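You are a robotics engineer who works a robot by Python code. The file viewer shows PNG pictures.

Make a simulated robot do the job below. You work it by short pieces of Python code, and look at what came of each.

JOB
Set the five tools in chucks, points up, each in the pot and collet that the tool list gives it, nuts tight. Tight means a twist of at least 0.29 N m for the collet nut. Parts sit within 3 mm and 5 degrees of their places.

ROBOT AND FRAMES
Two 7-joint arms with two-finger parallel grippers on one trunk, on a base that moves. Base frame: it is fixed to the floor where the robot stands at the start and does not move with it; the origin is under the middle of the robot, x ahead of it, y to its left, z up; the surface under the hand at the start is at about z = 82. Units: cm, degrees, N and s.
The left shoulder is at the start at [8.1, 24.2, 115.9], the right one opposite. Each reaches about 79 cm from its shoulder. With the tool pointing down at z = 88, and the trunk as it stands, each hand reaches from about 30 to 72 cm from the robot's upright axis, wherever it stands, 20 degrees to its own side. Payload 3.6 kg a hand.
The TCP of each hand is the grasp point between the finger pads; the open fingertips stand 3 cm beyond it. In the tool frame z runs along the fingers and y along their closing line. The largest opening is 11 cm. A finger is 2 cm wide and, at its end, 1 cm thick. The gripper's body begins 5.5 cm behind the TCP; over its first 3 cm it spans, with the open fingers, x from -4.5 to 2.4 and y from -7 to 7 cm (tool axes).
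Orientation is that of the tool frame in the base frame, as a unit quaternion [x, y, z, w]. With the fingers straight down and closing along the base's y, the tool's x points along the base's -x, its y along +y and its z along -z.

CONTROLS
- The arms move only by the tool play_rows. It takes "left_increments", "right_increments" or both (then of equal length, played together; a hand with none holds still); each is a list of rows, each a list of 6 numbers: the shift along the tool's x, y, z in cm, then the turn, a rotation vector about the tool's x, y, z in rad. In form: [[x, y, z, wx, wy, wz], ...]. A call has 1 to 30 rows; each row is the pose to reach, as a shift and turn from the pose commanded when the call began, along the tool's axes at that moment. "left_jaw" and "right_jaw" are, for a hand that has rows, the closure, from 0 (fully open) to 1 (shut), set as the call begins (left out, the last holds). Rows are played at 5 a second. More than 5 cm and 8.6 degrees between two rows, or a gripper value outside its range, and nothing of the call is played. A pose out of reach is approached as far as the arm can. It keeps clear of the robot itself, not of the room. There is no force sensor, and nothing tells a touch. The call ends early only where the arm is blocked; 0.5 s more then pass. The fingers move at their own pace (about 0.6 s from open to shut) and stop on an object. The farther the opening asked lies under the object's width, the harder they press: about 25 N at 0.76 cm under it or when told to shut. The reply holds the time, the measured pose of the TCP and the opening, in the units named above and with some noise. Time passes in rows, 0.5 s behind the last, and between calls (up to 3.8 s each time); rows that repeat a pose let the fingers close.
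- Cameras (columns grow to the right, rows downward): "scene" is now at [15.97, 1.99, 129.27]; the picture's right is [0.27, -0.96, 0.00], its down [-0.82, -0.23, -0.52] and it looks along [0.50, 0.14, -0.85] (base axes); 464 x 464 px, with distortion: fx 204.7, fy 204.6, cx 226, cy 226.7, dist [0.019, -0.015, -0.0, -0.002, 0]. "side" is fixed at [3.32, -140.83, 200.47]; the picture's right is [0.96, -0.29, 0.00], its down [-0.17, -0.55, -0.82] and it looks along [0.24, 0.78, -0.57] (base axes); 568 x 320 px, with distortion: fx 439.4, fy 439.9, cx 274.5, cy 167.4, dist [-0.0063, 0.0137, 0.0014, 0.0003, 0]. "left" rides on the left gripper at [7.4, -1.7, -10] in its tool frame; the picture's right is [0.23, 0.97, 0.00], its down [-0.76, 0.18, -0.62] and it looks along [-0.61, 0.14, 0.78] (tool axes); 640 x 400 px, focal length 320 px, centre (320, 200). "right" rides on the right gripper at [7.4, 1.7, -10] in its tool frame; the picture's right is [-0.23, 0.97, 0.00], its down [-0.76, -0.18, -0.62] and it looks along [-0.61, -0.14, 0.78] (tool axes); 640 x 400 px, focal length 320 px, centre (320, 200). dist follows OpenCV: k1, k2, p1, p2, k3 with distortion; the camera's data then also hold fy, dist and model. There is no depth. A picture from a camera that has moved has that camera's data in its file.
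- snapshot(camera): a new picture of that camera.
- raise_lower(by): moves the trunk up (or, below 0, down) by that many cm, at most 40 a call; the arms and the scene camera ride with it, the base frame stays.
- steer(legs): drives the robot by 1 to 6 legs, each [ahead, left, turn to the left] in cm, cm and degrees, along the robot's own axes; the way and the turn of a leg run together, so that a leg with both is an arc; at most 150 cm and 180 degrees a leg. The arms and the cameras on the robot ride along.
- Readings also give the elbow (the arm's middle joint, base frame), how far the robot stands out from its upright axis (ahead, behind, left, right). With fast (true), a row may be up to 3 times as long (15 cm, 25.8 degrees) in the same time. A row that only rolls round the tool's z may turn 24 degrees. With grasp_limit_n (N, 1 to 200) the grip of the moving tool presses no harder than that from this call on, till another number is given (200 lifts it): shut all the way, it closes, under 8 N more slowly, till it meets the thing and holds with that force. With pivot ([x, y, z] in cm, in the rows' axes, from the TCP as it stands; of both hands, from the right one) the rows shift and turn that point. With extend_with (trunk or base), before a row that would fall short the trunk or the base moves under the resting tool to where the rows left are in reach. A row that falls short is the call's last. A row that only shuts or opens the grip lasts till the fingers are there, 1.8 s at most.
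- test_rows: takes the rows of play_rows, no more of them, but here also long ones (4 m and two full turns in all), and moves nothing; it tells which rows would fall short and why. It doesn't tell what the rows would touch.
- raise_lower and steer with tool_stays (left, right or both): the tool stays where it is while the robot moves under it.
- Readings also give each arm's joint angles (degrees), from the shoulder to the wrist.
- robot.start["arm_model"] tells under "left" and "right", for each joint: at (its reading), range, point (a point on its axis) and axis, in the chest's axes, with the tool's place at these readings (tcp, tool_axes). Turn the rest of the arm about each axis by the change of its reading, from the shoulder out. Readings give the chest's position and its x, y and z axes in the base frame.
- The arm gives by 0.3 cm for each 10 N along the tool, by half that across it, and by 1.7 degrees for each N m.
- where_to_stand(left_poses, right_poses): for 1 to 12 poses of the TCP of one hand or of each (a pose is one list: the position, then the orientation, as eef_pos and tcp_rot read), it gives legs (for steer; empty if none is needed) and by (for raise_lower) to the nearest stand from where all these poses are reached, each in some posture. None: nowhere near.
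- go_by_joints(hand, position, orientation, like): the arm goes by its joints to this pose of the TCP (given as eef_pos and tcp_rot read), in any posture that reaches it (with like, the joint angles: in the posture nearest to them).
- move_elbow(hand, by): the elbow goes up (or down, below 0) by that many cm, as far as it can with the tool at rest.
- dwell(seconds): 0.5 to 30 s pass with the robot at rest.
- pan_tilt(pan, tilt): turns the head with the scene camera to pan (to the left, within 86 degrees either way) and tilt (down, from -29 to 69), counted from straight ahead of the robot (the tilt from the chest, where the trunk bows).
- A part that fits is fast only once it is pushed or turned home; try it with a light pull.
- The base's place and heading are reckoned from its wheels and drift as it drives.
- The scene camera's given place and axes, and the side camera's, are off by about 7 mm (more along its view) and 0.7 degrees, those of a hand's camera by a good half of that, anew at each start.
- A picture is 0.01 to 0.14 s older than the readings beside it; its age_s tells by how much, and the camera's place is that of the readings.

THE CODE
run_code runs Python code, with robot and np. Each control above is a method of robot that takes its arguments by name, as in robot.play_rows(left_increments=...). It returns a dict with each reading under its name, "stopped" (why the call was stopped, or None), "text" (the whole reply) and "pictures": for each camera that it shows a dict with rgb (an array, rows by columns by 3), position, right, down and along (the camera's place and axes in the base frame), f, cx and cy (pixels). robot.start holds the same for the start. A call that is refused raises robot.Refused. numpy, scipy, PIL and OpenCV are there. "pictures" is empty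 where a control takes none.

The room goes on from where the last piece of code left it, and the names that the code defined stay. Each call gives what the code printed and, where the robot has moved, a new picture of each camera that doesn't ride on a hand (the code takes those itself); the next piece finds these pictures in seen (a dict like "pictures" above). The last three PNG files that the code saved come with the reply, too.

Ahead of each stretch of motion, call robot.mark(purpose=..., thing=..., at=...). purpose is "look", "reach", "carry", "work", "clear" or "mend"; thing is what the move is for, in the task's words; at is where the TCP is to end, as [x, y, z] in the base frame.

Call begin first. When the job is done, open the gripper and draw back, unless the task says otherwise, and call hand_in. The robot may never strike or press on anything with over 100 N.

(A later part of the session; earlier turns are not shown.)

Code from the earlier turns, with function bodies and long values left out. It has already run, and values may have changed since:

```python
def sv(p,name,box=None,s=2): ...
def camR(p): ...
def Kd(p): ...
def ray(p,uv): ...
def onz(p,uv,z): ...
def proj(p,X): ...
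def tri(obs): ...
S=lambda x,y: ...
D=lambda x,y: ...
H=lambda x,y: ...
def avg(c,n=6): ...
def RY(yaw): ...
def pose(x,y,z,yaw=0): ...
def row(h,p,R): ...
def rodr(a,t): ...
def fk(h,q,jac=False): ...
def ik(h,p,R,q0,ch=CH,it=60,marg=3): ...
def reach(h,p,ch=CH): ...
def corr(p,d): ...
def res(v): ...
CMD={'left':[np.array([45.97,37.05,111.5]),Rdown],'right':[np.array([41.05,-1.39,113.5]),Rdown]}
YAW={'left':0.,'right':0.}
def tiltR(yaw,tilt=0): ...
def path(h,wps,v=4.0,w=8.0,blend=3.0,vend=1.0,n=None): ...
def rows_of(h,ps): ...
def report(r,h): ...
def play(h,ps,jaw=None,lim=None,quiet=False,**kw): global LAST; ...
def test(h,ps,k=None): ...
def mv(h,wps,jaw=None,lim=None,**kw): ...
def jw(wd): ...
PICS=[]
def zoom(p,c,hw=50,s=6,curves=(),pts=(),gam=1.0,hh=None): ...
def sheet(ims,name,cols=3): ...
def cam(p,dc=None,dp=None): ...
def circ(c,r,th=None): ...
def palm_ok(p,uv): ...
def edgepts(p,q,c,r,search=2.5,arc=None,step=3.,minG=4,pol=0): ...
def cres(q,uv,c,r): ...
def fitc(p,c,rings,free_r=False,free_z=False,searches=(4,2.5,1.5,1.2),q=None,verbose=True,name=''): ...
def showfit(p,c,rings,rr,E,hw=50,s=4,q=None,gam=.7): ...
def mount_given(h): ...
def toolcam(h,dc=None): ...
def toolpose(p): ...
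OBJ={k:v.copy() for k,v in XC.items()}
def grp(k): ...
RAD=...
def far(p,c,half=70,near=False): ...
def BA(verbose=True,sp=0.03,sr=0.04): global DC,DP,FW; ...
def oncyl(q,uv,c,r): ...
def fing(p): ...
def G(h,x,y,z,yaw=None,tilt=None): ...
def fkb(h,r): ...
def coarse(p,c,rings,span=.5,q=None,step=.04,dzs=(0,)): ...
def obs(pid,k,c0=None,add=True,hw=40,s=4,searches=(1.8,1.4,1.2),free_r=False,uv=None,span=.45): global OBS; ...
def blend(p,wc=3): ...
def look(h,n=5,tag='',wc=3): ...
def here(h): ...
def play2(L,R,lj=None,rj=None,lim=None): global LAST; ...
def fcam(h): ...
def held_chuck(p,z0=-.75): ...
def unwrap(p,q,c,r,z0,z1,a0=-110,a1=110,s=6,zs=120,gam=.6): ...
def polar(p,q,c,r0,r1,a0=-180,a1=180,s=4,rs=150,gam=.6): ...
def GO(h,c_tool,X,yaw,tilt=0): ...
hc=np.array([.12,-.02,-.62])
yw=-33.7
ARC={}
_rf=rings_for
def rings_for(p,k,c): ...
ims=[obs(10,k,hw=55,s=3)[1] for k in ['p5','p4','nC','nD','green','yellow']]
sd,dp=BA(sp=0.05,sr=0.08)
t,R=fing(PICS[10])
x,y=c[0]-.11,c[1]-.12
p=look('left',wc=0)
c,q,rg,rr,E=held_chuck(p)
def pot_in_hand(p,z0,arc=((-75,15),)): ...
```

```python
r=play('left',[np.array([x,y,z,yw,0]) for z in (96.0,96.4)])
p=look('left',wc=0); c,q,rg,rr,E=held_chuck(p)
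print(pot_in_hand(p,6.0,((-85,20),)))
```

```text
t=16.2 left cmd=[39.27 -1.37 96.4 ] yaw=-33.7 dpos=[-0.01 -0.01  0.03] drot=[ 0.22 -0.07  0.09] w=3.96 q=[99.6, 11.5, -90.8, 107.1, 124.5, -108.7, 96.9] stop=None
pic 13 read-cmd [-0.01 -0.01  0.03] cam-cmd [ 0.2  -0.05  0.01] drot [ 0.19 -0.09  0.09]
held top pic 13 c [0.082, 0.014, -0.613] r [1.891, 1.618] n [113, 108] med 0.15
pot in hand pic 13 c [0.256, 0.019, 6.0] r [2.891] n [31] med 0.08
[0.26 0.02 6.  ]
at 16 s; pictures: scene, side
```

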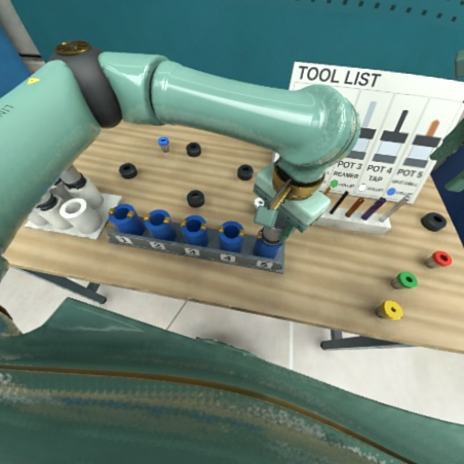

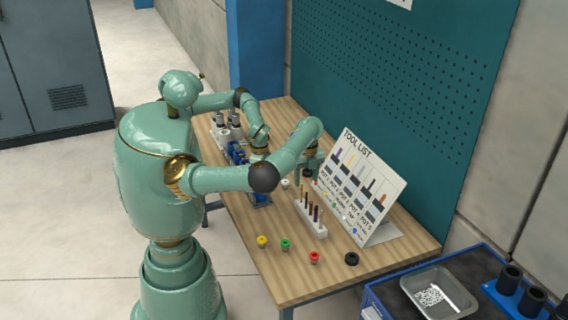

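```python
r=play('left',[np.array([x,y,z,yw,0]) for z in (96.0,95.5,95.1,94.85)])
p=look('left',wc=0); c,q,rg,rr,E=held_chuck(p); pot_in_hand(p,6.0,((-85,20),))
r=play('left',[np.array([x,y,z,yw,0]) for z in (95.6,96.0,96.3)])
p=look('left',wc=0); c,q,rg,rr,E=held_chuck(p); pot_in_hand(p,6.0,((-85,20),))
```

```text
t=17.1 left cmd=[39.27 -1.37 94.85] yaw=-33.7 dpos=[ 0.19 -0.03  1.17] drot=[-0.14 -0.08  0.24] w=3.93 q=[98.9, 11.6, -91.0, 107.1, 123.3, -108.2, 96.7] stop=None
pic 14 read-cmd [ 0.19 -0.03  1.17] cam-cmd [ 0.13 -0.07  1.08] drot [-0.22 -0.27  0.25]
held top pic 14 c [0.089, 0.014, -0.663] r [1.891, 1.618] n [108, 113] med 0.17
pot in hand pic 14 c [0.145, 0.036, 6.0] r [2.891] n [33] med 0.08
t=18.0 left cmd=[39.27 -1.37 96.3 ] yaw=-33.7 dpos=[ 0.1  -0.11 -0.02] drot=[ 0.25  0.04 -0.02] w=3.95 q=[99.9, 11.4, -91.2, 107.3, 124.3, -108.2, 96.8] stop=None
pic 15 read-cmd [ 0.1  -0.11 -0.02] cam-cmd [0.1  0.02 0.04] drot [ 0.27 -0.1   0.11]
held top pic 15 c [0.094, 0.016, -0.704] r [1.891, 1.618] n [114, 114] med 0.14
pot in hand pic 15 c [0.216, 0.053, 6.0] r [2.891] n [32] med 0.09
at 18 s; pictures: scene, side
```

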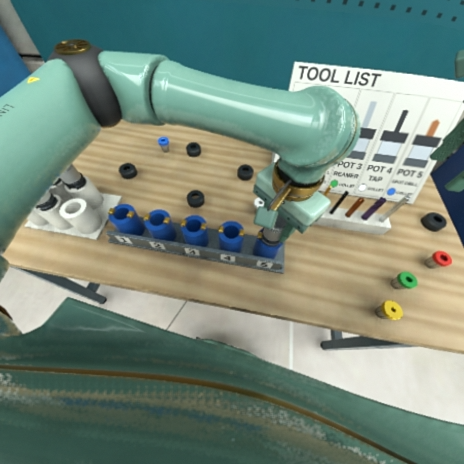

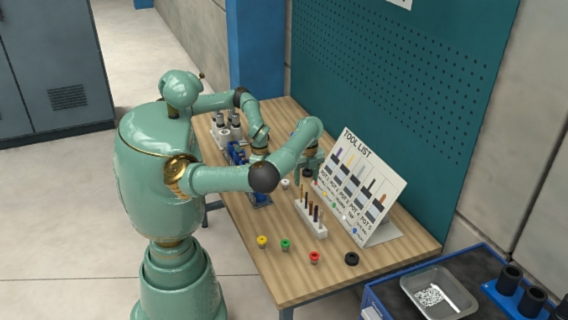

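```python
r=play('left',[np.array([x,y,z,yw,0]) for z in (96.0,95.8)])
robot.mark(purpose='clear',thing='chuck in pot 5',at=[x,y,102])
r=play('left',[np.array([x,y,z,yw,0]) for z in (95.9,96.3,98.5,101.5)],jaw=jw(6.5))
p=look('left'); OBJ['C5']=np.r_[OBJ['p5'][:2],96.66]
im=obs(p['id'],'C5',hw=70,s=4)[1]; im.save('a.png')
g=G('left',*OBJ['c4'][:2],95.9,-84)
robot.mark(purpose='reach',thing='chuck for pot 4',at=list(g[:3]))
r=mv('left',[(39.5,10,103,-45),(g[0],g[1],102.5,-84),g],blend=3)
p=look('left'); sv(p,'b.png')
ims=[obs(p['id'],k,hw=85,s=3)[1] for k in('c4','c5')]; sheet(ims,'c.png'); print(fing(p)[0])
```

```text
t=18.6 left cmd=[39.27 -1.37 95.8 ] yaw=-33.7 dpos=[0.06 0.09 0.23] drot=[ 0.22 -0.07  0.09] w=3.95 q=[99.4, 11.5, -91.4, 107.3, 123.6, -108.0, 96.7] stop=None
t=19.9 left cmd=[ 39.27  -1.37 101.5 ] yaw=-33.7 dpos=[-0.02  0.03  0.15] drot=[ 0.19 -0.18  0.09] w=6.45 q=[107.5, 11.5, -89.2, 106.7, 133.2, -109.7, 96.9] stop=None
pic 16 read-cmd [-0.02  0.03  0.15] cam-cmd [0.12 0.01 0.04] drot [ 0.11 -0.18  0.12]
C5 pic 16 c [39.202, -1.193, 96.66] r [1.891, 1.618] n [74, 120] med 0.22
t=23.8 left cmd=[40.71 48.6  95.92] yaw=-84.0 dpos=[ 0.08 -0.12 -0.1 ] drot=[-0.15 -0.17  0.32] w=6.45 q=[79.9, 87.4, -70.7, 106.4, 123.9, -108.6, -30.1] stop=None
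pic 17 read-cmd [ 0.08 -0.12 -0.1 ] cam-cmd [ 0.01 -0.14 -0.09] drot [-0.25 -0.24  0.25]
c4 pic 17 c [40.761, 48.655, 96.681] r [1.891, 1.618] n [102, 120] med 0.13
c5 pic 17 c [40.094, 55.19, 96.681] r [1.891, 1.618] n [54, 60] med 0.13
[40.76 48.58 95.86]
at 24 s; pictures: scene, side, a.png, b.png, c.png
```

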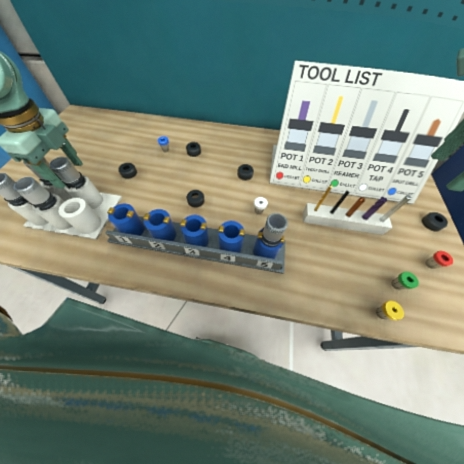

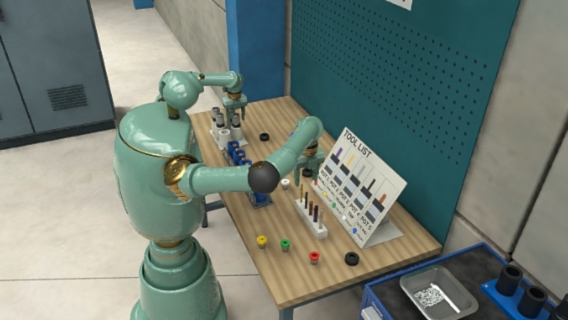

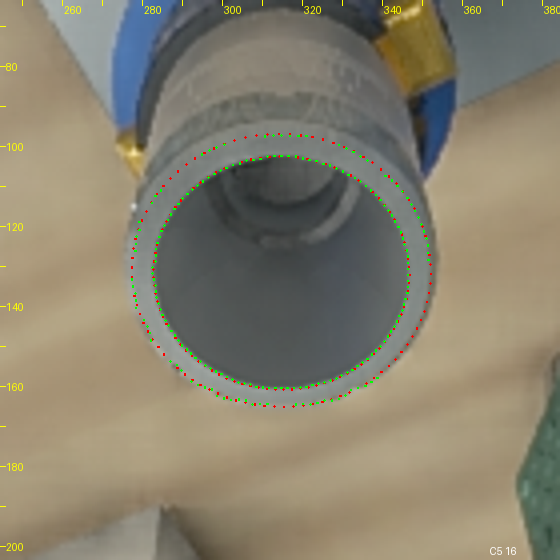

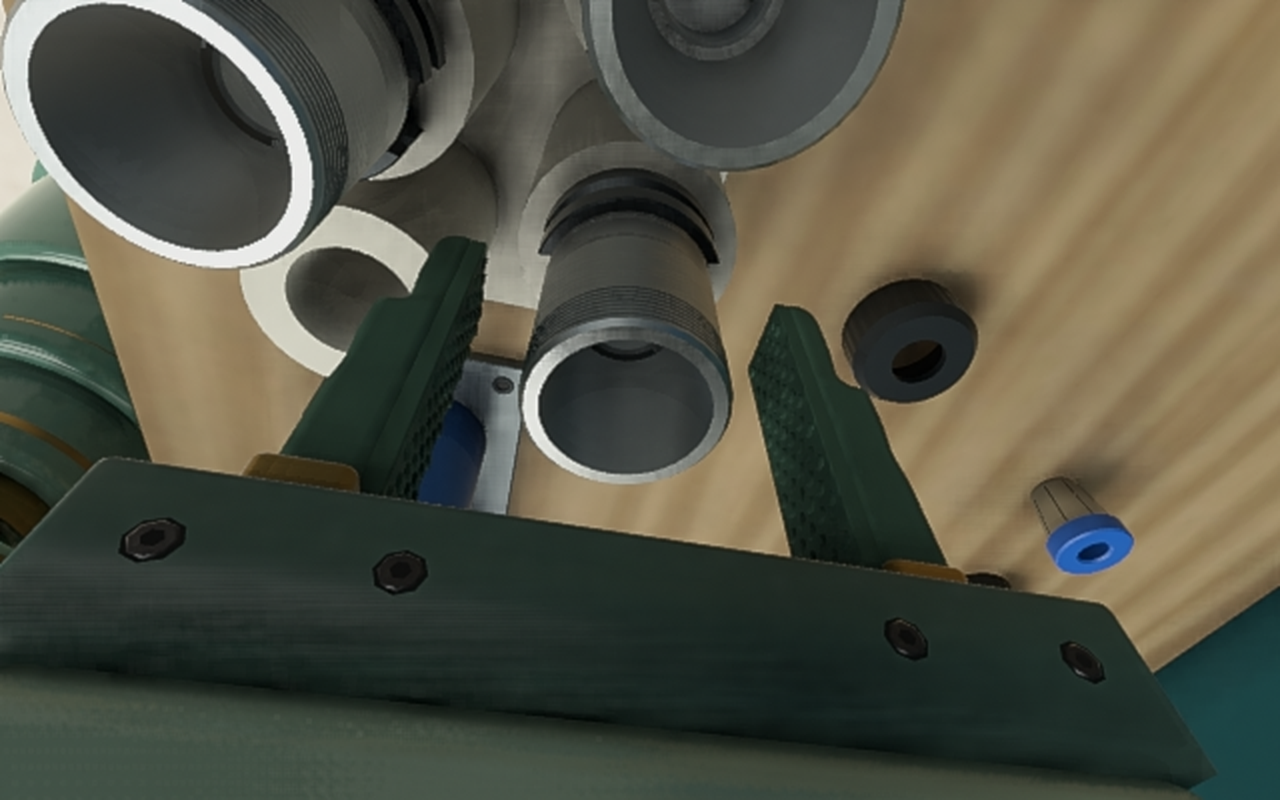

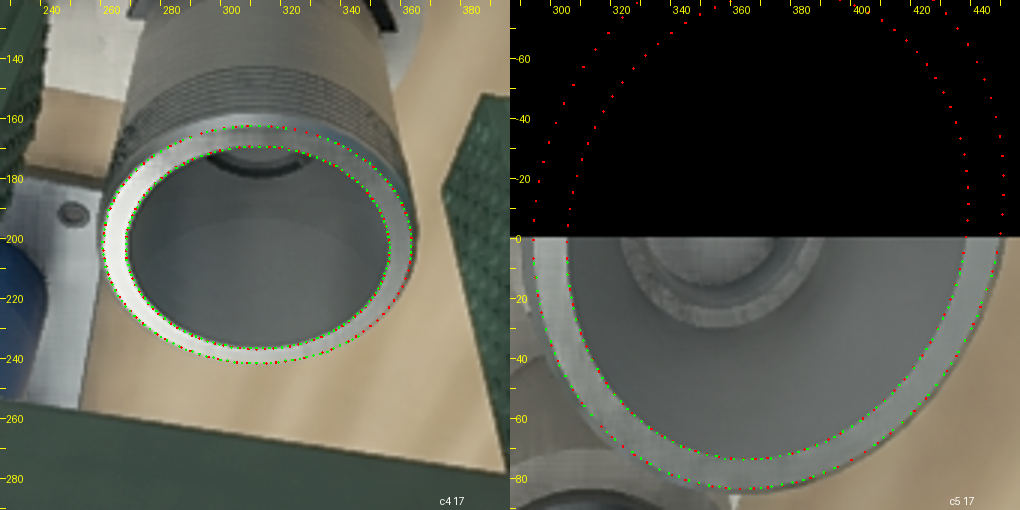

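```python
def chuck_carry(pot,yw):
    g=here('left'); play('left',[g,g],jaw=1.0)
    P_=OBJ[pot]; t=GO('left',[.08,0,-.7],[*P_[:2],104.6],yw)
    robot.mark(purpose='carry',thing='chuck for pot '+pot[1],at=[P_[0],P_[1],95.9])
    mid=(g[0]*.4+t[0]*.6,g[1]*.15+t[1]*.85,106,g[3]*.15+yw*.85)
    mv('left',[(g[0],g[1],107.5),mid,t],blend=4)
    p=look('left'); return p
def chuck_check(p,pot):
    c,q,rg,rr,E=held_chuck(p)
    a=95.8; ARC[p['id'],pot]=[[(YAW['left']+180-90,YAW['left']+180+90)],[(YAW['left']+180-80,YAW['left']+180+80)]]
    im=obs(p['id'],pot,hw=60,s=4); 
    sheet([im[1],zoom(p,(315,120),60,4,[proj(q,circ(c+[0,0,4.65],2.3))],gam=.6)],'a.png')
    sheet([unwrap(p,q,c,2.3,c[2]+7,c[2]+4),polar(p,q,c+[0,0,4.65],1.6,2.9,-110,110,6)],'b.png',1)
    t,R=fing(p); d=im[0][:2]-(t+R@c)[:2]; print('pot - held',d); return c,d
p=chuck_carry('p4',-4.2); hc,d=chuck_check(p,'p4')
```

```text
t=24.6 left cmd=[40.71 48.6  95.92] yaw=-84.0 dpos=[ 0.05 -0.14 -0.07] drot=[-0.25  0.07  0.24] w=3.94 q=[79.9, 87.3, -70.6, 106.3, 124.0, -108.8, -30.0] stop=None
t=28.0 left cmd=[ 38.45   7.31 103.92] yaw=-4.2 dpos=[ 0.15 -0.08 -0.02] drot=[ 0.23  0.11 -0.04] w=3.94 q=[112.6, 27.5, -89.1, 118.9, 139.0, -110.4, 123.2] stop=None
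pic 18 read-cmd [ 0.15 -0.08 -0.02] cam-cmd [ 0.35 -0.26 -0.1 ] drot [0.18 0.15 0.08]
held top pic 18 c [0.047, 0.014, -0.785] r [1.891, 1.618] n [109, 112] med 0.15
p4 pic 18 c [38.304, 7.398, 90.071] r [2.891, 1.73] n [52, 51] med 0.09
pot - held [-0.18  0.11]
at 28 s; pictures: scene, side, a.png, b.png
```

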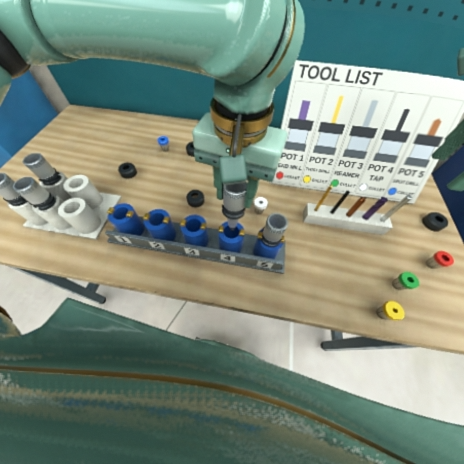

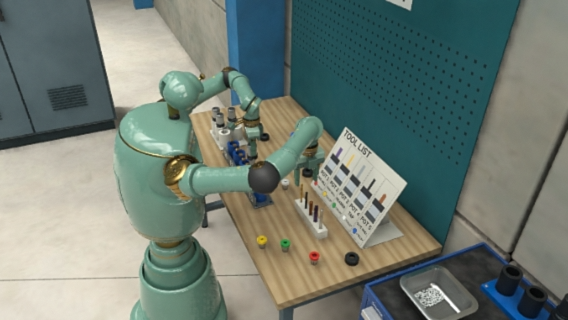

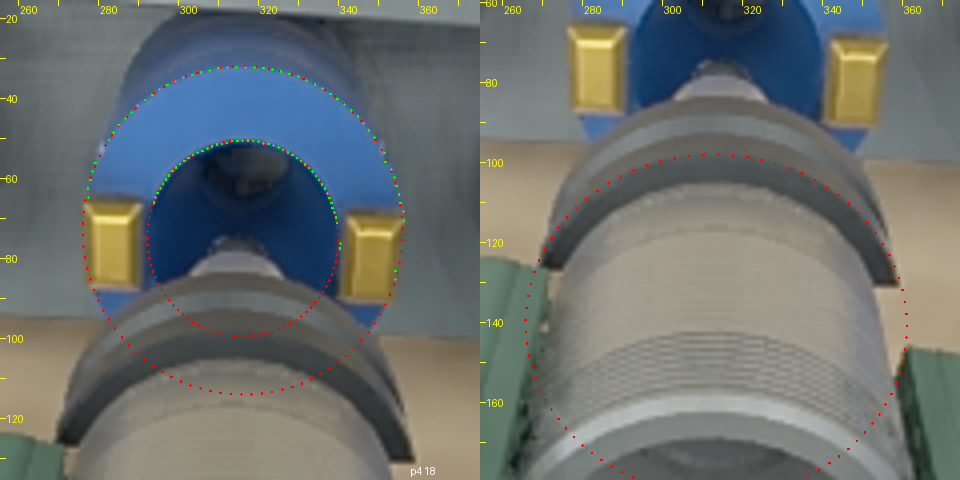

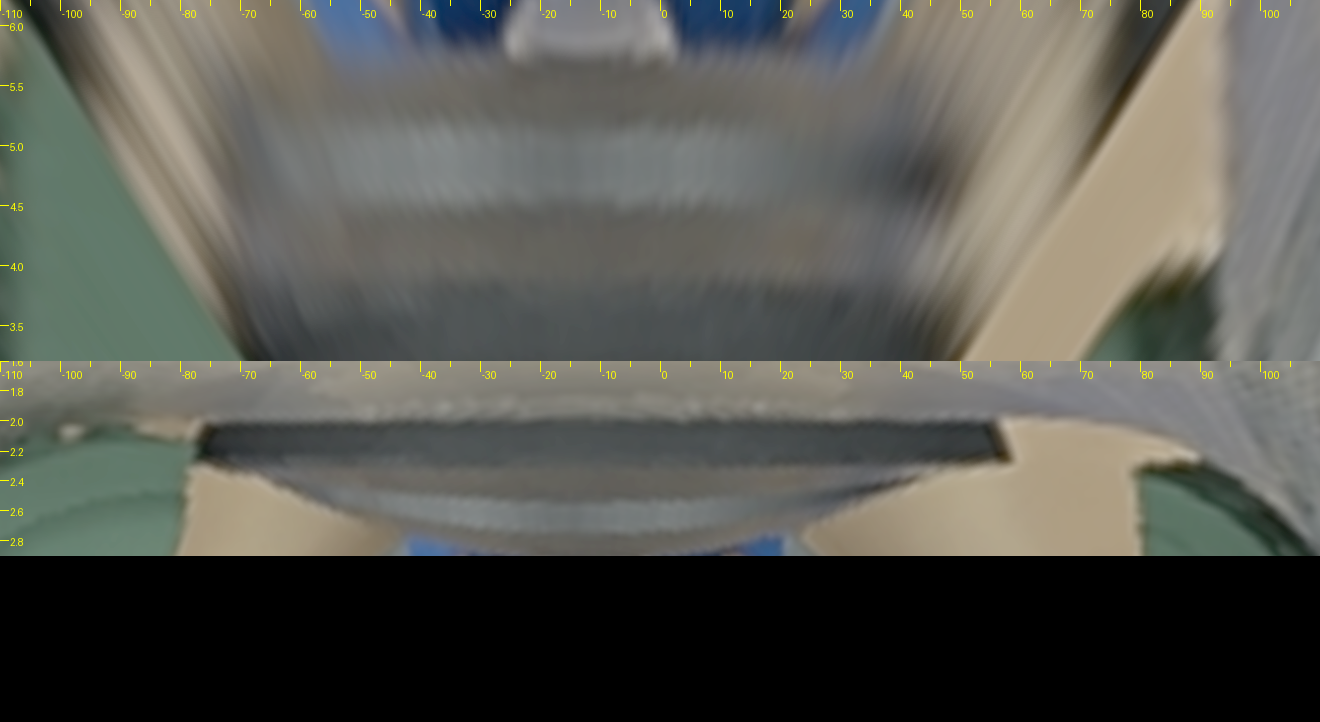

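```python
def chuck_insert(pot,hc,d,yw):
    c=CMD['left'][0]; x,y=c[0]+d[0],c[1]+d[1]; zs=96.66+hc[2]
    ps=path('left',[(x,y,c[2]-1.5,yw),(x,y,zs+1.3,yw)],v=2.5,blend=1)+[np.array([x,y,zs+dz,yw,0]) for dz in (.7,.2,-.15,-.35)]
    r=play('left',ps); print('seat error',r['left_eef_pos'][2]-zs)
    p=look('left',wc=0); c2=held_chuck(p)[0]; print('top z',fing(p)[0][2]-c2[2])
    if abs(fing(p)[0][2]-c2[2]-96.66)>.3: sv(p,'a.png'); raise RuntimeError('not seated')
    robot.mark(purpose='clear',thing='chuck in pot '+pot[1],at=[x,y,101.5])
    play('left',[np.array([x,y,z,yw,0]) for z in (zs-.1,zs+.3,98.5,101.5)],jaw=jw(6.5))
    p=look('left'); k='C'+pot[1]; OBJ[k]=np.r_[OBJ[pot][:2],96.66]
    obs(p['id'],k,hw=70,s=4); zoom(p,(320,100),100,5,gam=.7,hh=80).save('a.png')
chuck_insert('p4',hc,d*.9,-4.1)
obs(17,'c2'); obs(17,'blue'); obs(17,'nA')
sd,dp=BA(sp=0.05,sr=0.08)
p=PICS[17]; c=OBJ['c2']; a=unwrap(p,cam(p),c,2.3,c[2]-7,c[2]-4,-60,140,6); b=polar(p,cam(p),c-[0,0,4.65],1.6,2.9,-60,140,6)
p=PICS[2]; c=OBJ['c5']; a2=unwrap(p,cam(p),c,2.3,c[2]-7,c[2]-4,160,360,6); b2=polar(p,cam(p),c-[0,0,4.65],1.6,2.9,160,360,6)
sheet([a,b,a2,b2],'b.png',1)
```

```text
t=30.0 left cmd=[38.29  7.4  95.53] yaw=-4.1 dpos=[ 0.12 -0.15  0.45] drot=[ 0.    0.   -0.26] w=3.94 q=[102.0, 28.0, -93.5, 121.4, 123.3, -105.1, 122.2] stop=None
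seat error 0.10462360174447838
pic 19 read-cmd [ 0.12 -0.15  0.45] cam-cmd [ 0.25 -0.16  0.31] drot [ 0.08 -0.12 -0.09]
held top pic 19 c [0.046, 0.018, -0.779] r [1.891, 1.618] n [113, 104] med 0.15
top z 96.66465333591812
t=31.3 left cmd=[ 38.29   7.4  101.5 ] yaw=-4.1 dpos=[ 0.02  0.02 -0.07] drot=[-0.   -0.11 -0.26] w=6.56 q=[109.1, 28.1, -90.6, 120.7, 133.5, -108.2, 122.9] stop=None
pic 20 read-cmd [ 0.02  0.02 -0.07] cam-cmd [ 0.1  -0.11 -0.03] drot [-0.06 -0.13 -0.12]
C4 pic 20 c [38.284, 7.398, 96.66] r [1.891, 1.618] n [75, 120] med 0.12
c2 pic 17 c [33.295, 51.188, 96.681] r [1.891, 1.618] n [84, 110] med 0.15
blue pic 17 c [68.286, 39.134, 85.936] r [1.761, 0.697] n [54, 120] med 0.25
nA pic 17 c [54.449, 45.337, 84.321] r [1.064] n [116] med 0.15
cost 919.0 n 3784 fing rms 0.23
left dc [ 0.25 -0.08  0.05 -0.06  0.25  0.12] +- [0.04 0.07 0.09 0.04 0.05 0.05] fo [0.03 0.01 0.03] +- [0.05 0.04 0.09] cam in finger frame [ 7.46 -1.47 -9.94]
right dc [-0.25  0.2   0.26  0.14  0.06  0.43] +- [0.06 0.08 0.09 0.1  0.09 0.06] fo [-0.02  0.08 -0.05] +- [0.06 0.05 0.08] cam in finger frame [ 7.16  1.3  -9.87]
fw [0.95 3.   0.05] {'ci': 1.619, 'co': 1.892, 'k_blue': 0.693, 'k_green': 0.683, 'k_red': 0.868, 'k_white': 0.546, 'k_yellow': 0.494, 'ko': 1.763, 'nh': 1.066, 'pi': 1.732, 'po': 2.893}
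{'block': (np.float64(85.34), np.float64(0.15)), 'cardBL': (np.float64(82.11), np.float64(0.28)), 'chuckpot': (np.float64(96.65), np.float64(0.11)), 'chuckrack': (np.float64(96.67), np.float64(0.11)), 'collet': (np.float64(85.94), np.float64(0.11)), 'drill': (np.float64(94.54), np.float64(0.2)), 'mill': (np.float64(92.93), np.float64(0.18)), 'nut': (np.float64(84.32), np.float64(0.11)), 'plate': (np.float64(82.89), np.float64(0.28)), 'pot': (np.float64(90.06), np.float64(0.12)), 'reamer': (np.float64(94.52), np.float64(0.15)), 'spot': (np.float64(91.98), np.float64(0.2)), 'tap': (np.float64(93.37), np.float64(0.19))}
dp max [0.02 0.07 0.07 0.06 0.09 0.05]
at 31 s; pictures: scene, side, a.png, b.png
```

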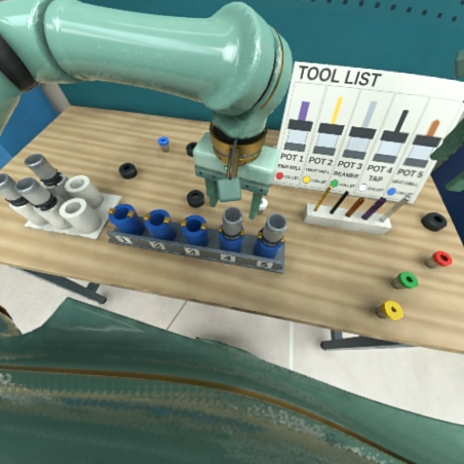

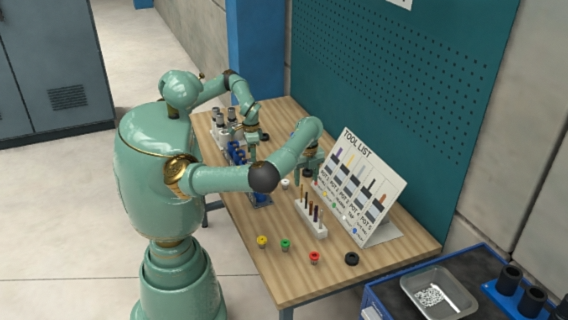

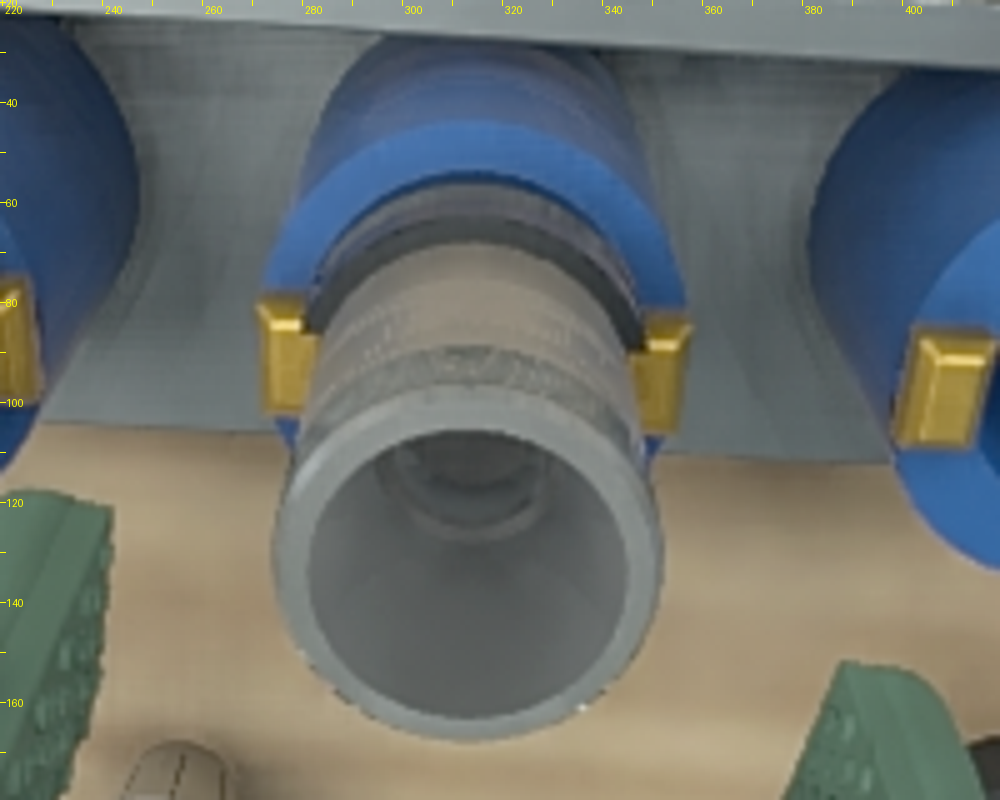

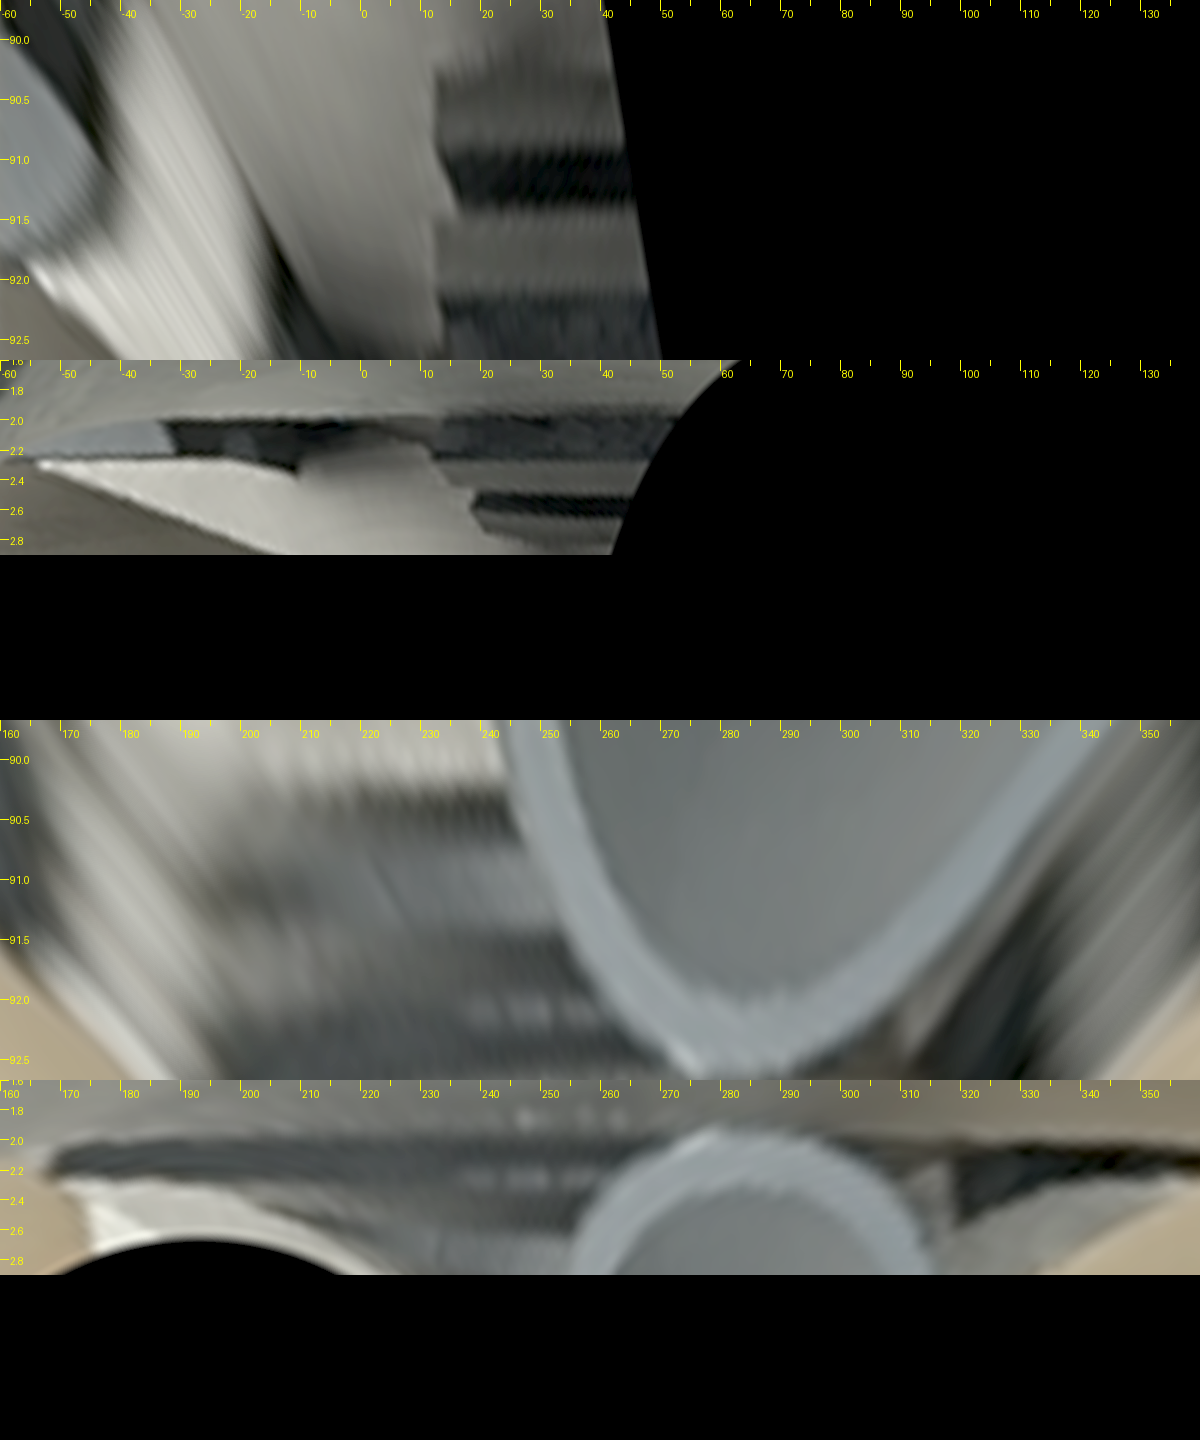

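```python
def chuck_reach(k,yaw,pot,zmid=102.5):
    g=G('left',*OBJ[k][:2],95.9,yaw); c=here('left')
    robot.mark(purpose='reach',thing='chuck for pot '+pot[1],at=list(g[:3]))
    mv('left',[(c[0]*.8+g[0]*.2,c[1]*.75+g[1]*.25,103,c[3]*.8+yaw*.2),(g[0],g[1],zmid,yaw),g],blend=3)
    p=look('left'); c,im=obs(p['id'],k,hw=85,s=3); d=c[:2]-fing(p)[0][:2]; print('chuck - fingers',d); sv(p,'c.png'); return p,d
p,d=chuck_reach('c2',-90,'p3')
assert np.abs(d).max()<.2
p=chuck_carry('p3',15.3); hc,d=chuck_check(p,'p3')
```

```text
t=34.5 left cmd=[33.24 51.15 95.93] yaw=-90.0 dpos=[-0.05  0.05  0.09] drot=[-0.41  0.08 -0.  ] w=6.56 q=[92.8, 102.1, -85.7, 115.9, 123.5, -105.1, -43.1] stop=None
pic 21 read-cmd [-0.05  0.05  0.09] cam-cmd [-0.02 -0.13 -0.09] drot [-0.35 -0.1  -0.07]
c2 pic 21 c [33.332, 51.196, 96.673] r [1.892, 1.619] n [112, 120] med 0.12
chuck - fingers [0.09 0.04]
t=35.2 left cmd=[33.24 51.15 95.93] yaw=-90.0 dpos=[0.01 0.03 0.04] drot=[-0.24  0.08 -0.  ] w=3.93 q=[92.7, 101.9, -85.6, 115.7, 123.7, -105.3, -42.9] stop=None
t=39.1 left cmd=[ 37.57  15.93 103.93] yaw=15.3 dpos=[ 0.11 -0.    0.02] drot=[-0.14  0.21 -0.35] w=3.93 q=[107.1, 44.7, -83.1, 128.4, 141.8, -118.5, 139.7] stop=None
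pic 22 read-cmd [ 0.11 -0.    0.02] cam-cmd [ 0.15 -0.01 -0.02] drot [ 0.01  0.2  -0.3 ]
held top pic 22 c [0.021, 0.016, -0.738] r [1.892, 1.619] n [105, 101] med 0.17
p3 pic 22 c [37.441, 15.908, 90.115] r [2.893, 1.732] n [49, 49] med 0.1
pot - held [-0.13 -0.04]
at 39 s; pictures: scene, side, c.png, a.png, b.png
```

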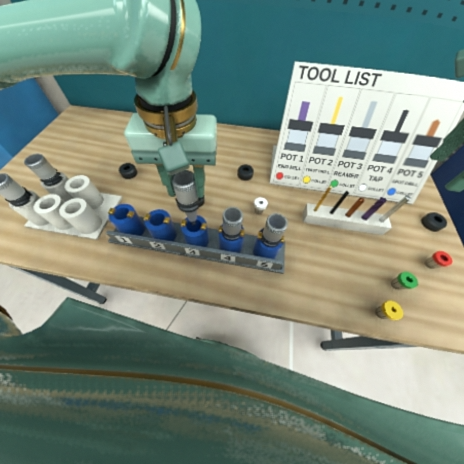

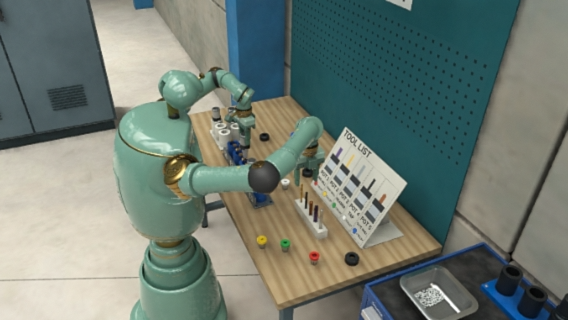

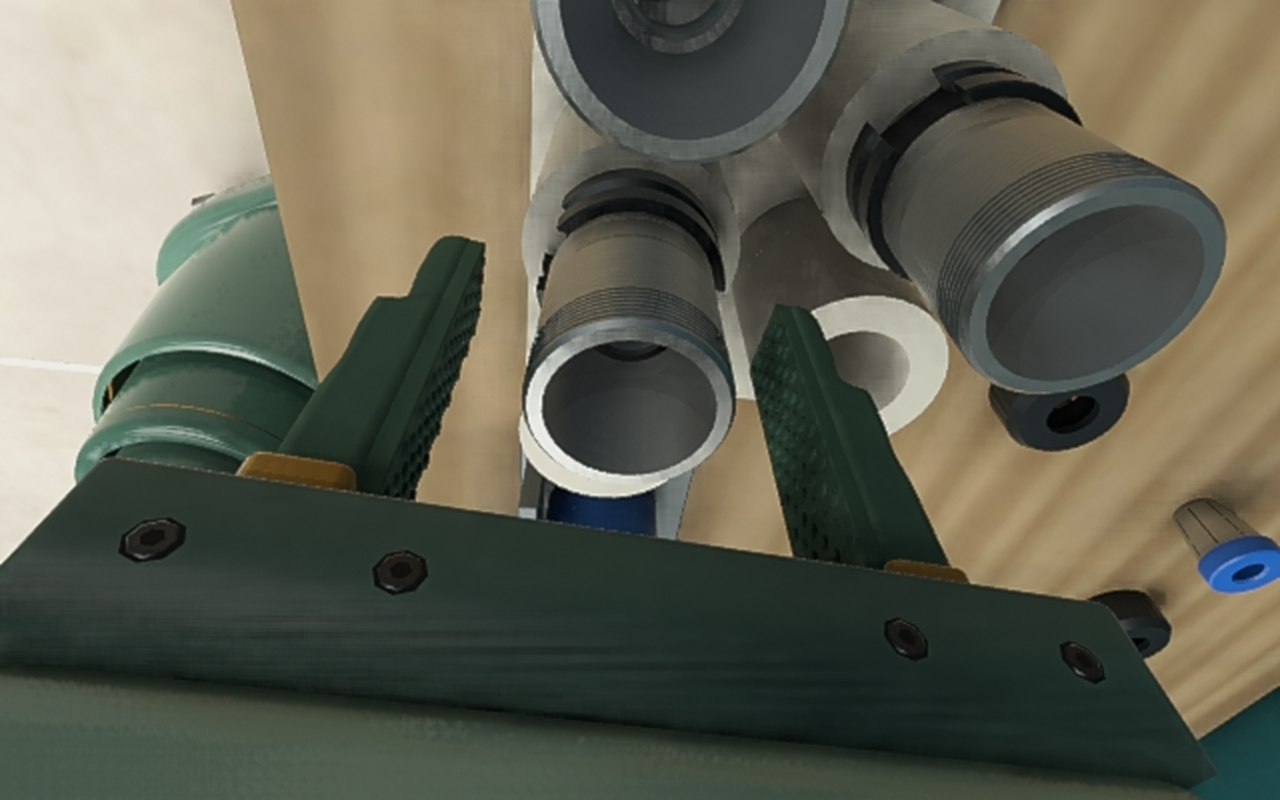

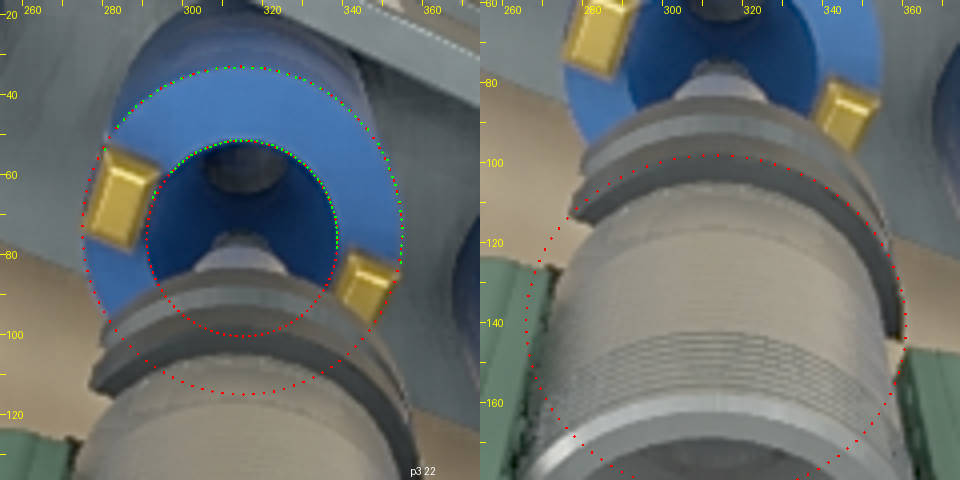

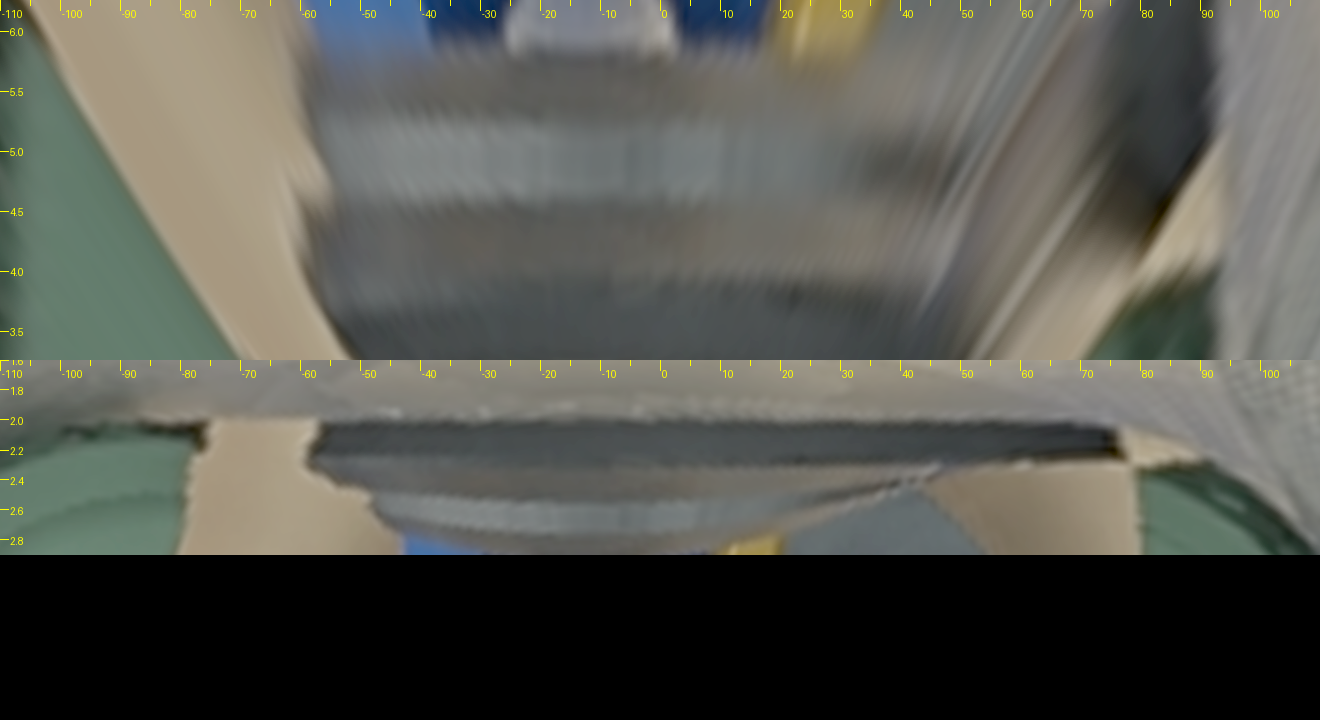

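```python
chuck_insert('p3',hc,d*.9,15.3)
obs(21,'c5'); OBJ['c3']=OBJ['c2']*2-OBJ['c1']; obs(21,'c3')
sd,dp=BA(False,sp=0.05,sr=0.08)
p=PICS[21]; c=OBJ['c5']; a=unwrap(p,cam(p),c,2.3,c[2]-7,c[2]-4,60,260,6); b=polar(p,cam(p),c-[0,0,4.65],1.6,2.9,60,260,6)
sheet([a,b],'b.png',1)
for k in('c3','c5','p1','p2','p3','p4','p5','C3','C4','C5'): print(k,OBJ[k])
for yaw in(-20,-40,-60,-84):
    g=G('left',*OBJ['c5'][:2],95.9,yaw)
    print(yaw,test('left',path('left',[(g[0],g[1],102.5,yaw),g,(g[0],g[1],107.5),(36.5,24.4,105,yaw-41),(36.5,24.4,95)])))
```

```text
t=40.9 left cmd=[37.45 15.9  95.57] yaw=15.3 dpos=[ 0.1  -0.03  0.4 ] drot=[ 0.02 -0.11  0.33] w=3.93 q=[92.5, 45.1, -84.3, 130.3, 124.3, -114.9, 138.5] stop=None
seat error 0.048029080311451366
pic 23 read-cmd [ 0.1  -0.03  0.4 ] cam-cmd [ 0.14 -0.19  0.41] drot [-0.   -0.29  0.31]
held top pic 23 c [0.025, 0.014, -0.742] r [1.892, 1.619] n [106, 110] med 0.17
top z 96.69062633264592
t=42.2 left cmd=[ 37.45  15.9  101.5 ] yaw=15.3 dpos=[ 0.14 -0.06  0.15] drot=[ 0.02 -0.11  0.33] w=6.57 q=[103.0, 44.9, -83.8, 129.6, 136.2, -116.9, 139.8] stop=None
pic 24 read-cmd [ 0.14 -0.06  0.15] cam-cmd [ 0.22  0.03 -0.02] drot [ 0.14 -0.28  0.25]
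C3 pic 24 c [37.458, 15.885, 96.66] r [1.892, 1.619] n [78, 120] med 0.13
c5 pic 21 c [40.168, 55.203, 96.673] r [1.892, 1.619] n [97, 120] med 0.22
c3 pic 21 c [32.675, 57.75, 96.673] r [1.892, 1.619] n [57, 58] med 0.12
cost 984.2 n 4234 fing rms 0.23
c3 [32.61 57.72 96.68]
c5 [40.08 55.17 96.68]
p1 [35.71 32.96 90.07]
p2 [36.57 24.42 90.07]
p3 [37.46 15.92 90.07]
p4 [38.34  7.35 90.07]
p5 [39.19 -1.21 90.07]
C3 [37.47 15.89 96.64]
C4 [38.26  7.38 96.64]
C5 [39.23 -1.23 96.64]
-20 every row is in reach
-40 every row is in reach
-60 every row is in reach
-84 every row is in reach
at 42 s; pictures: scene, side, a.png, b.png
```

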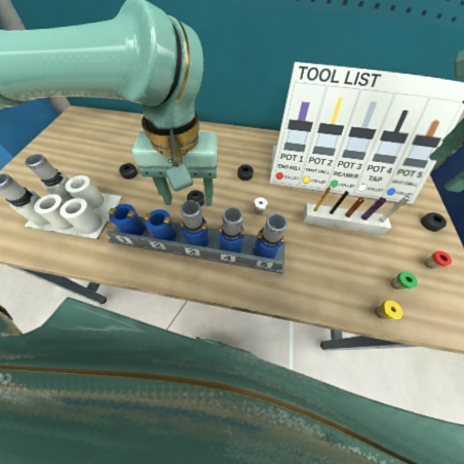

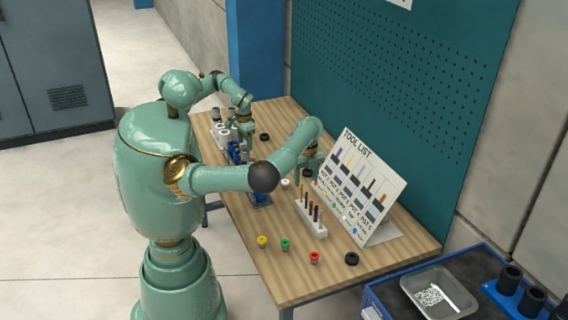

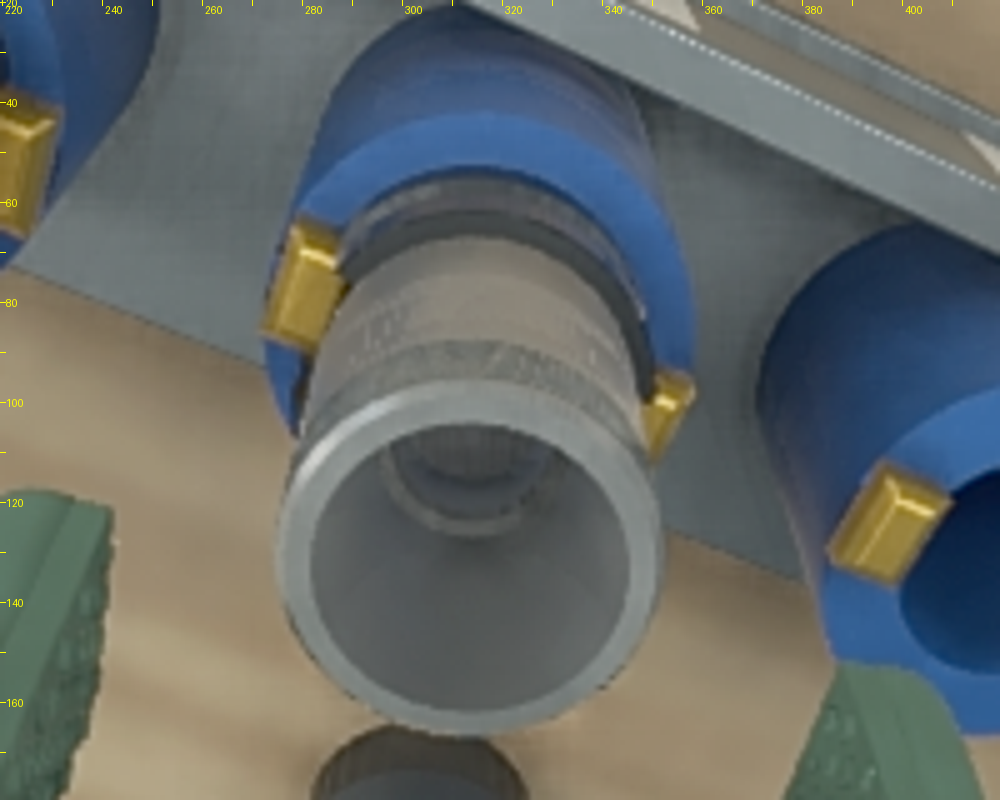

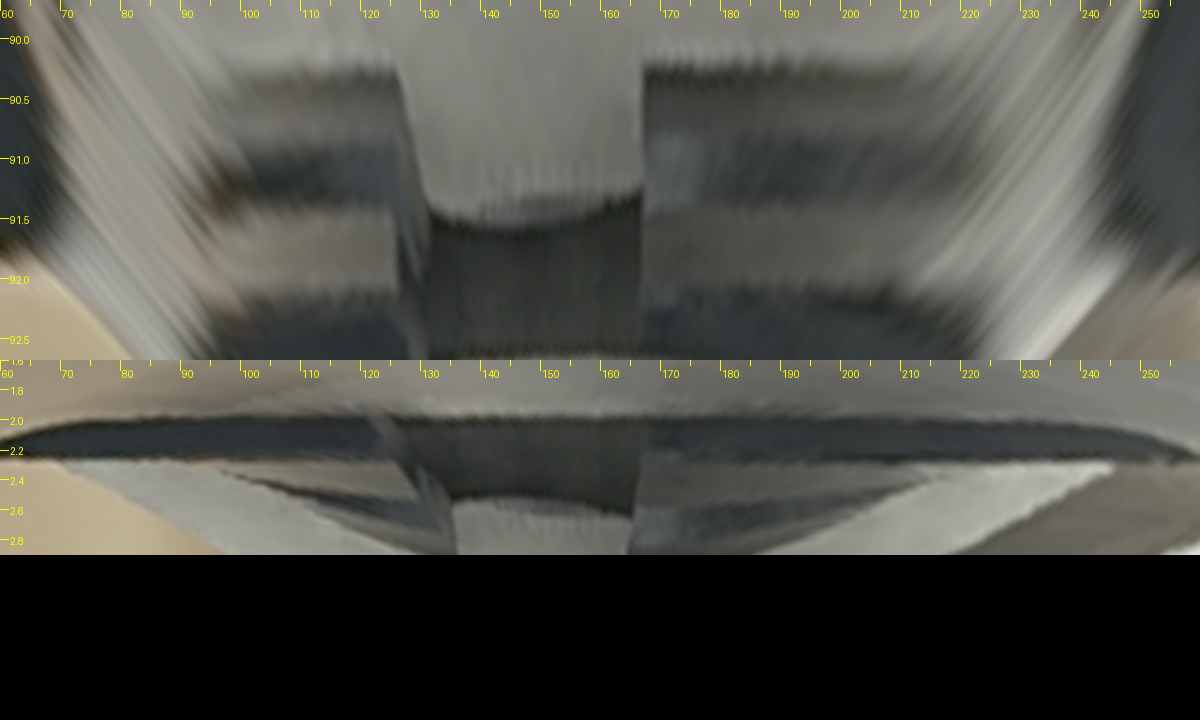

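```python
p,d=chuck_reach('c5',-20,'p2')
assert np.abs(d).max()<.2
p=chuck_carry('p2',-70.7); hc,d=chuck_check(p,'p2')
```

```text
t=45.1 left cmd=[40.09 55.15 95.93] yaw=-20.0 dpos=[0.11 0.02 0.09] drot=[0.   0.   0.19] w=6.57 q=[81.3, 89.5, -73.4, 95.8, 123.7, -106.9, 20.5] stop=None
pic 25 read-cmd [0.11 0.02 0.09] cam-cmd [ 0.11 -0.03 -0.04] drot [-0.1   0.01  0.28]
c5 pic 25 c [40.041, 55.313, 96.676] r [1.891, 1.619] n [103, 103] med 0.14
chuck - fingers [-0.08  0.14]
t=46.1 left cmd=[40.09 55.15 95.93] yaw=-20.0 dpos=[0.15 0.04 0.07] drot=[ 0.11 -0.02  0.19] w=3.94 q=[81.3, 89.5, -73.4, 95.8, 123.6, -106.9, 20.6] stop=None
t=48.9 left cmd=[ 36.59  24.32 103.93] yaw=-70.7 dpos=[0.15 0.06 0.01] drot=[ 0.19 -0.13 -0.08] w=3.92 q=[94.3, 60.6, -68.1, 133.2, 147.8, -131.5, 50.4] stop=None
pic 26 read-cmd [0.15 0.06 0.01] cam-cmd [ 0.1  -0.19 -0.16] drot [ 0.08 -0.18  0.01]
held top pic 26 c [0.262, 0.001, -0.843] r [1.891, 1.619] n [98, 105] med 0.28
p2 pic 26 c [36.57, 24.436, 90.067] r [2.892, 1.732] n [49, 41] med 0.2
pot - held [ 0.01 -0.13]
at 49 s; pictures: scene, side, c.png, a.png, b.png
```

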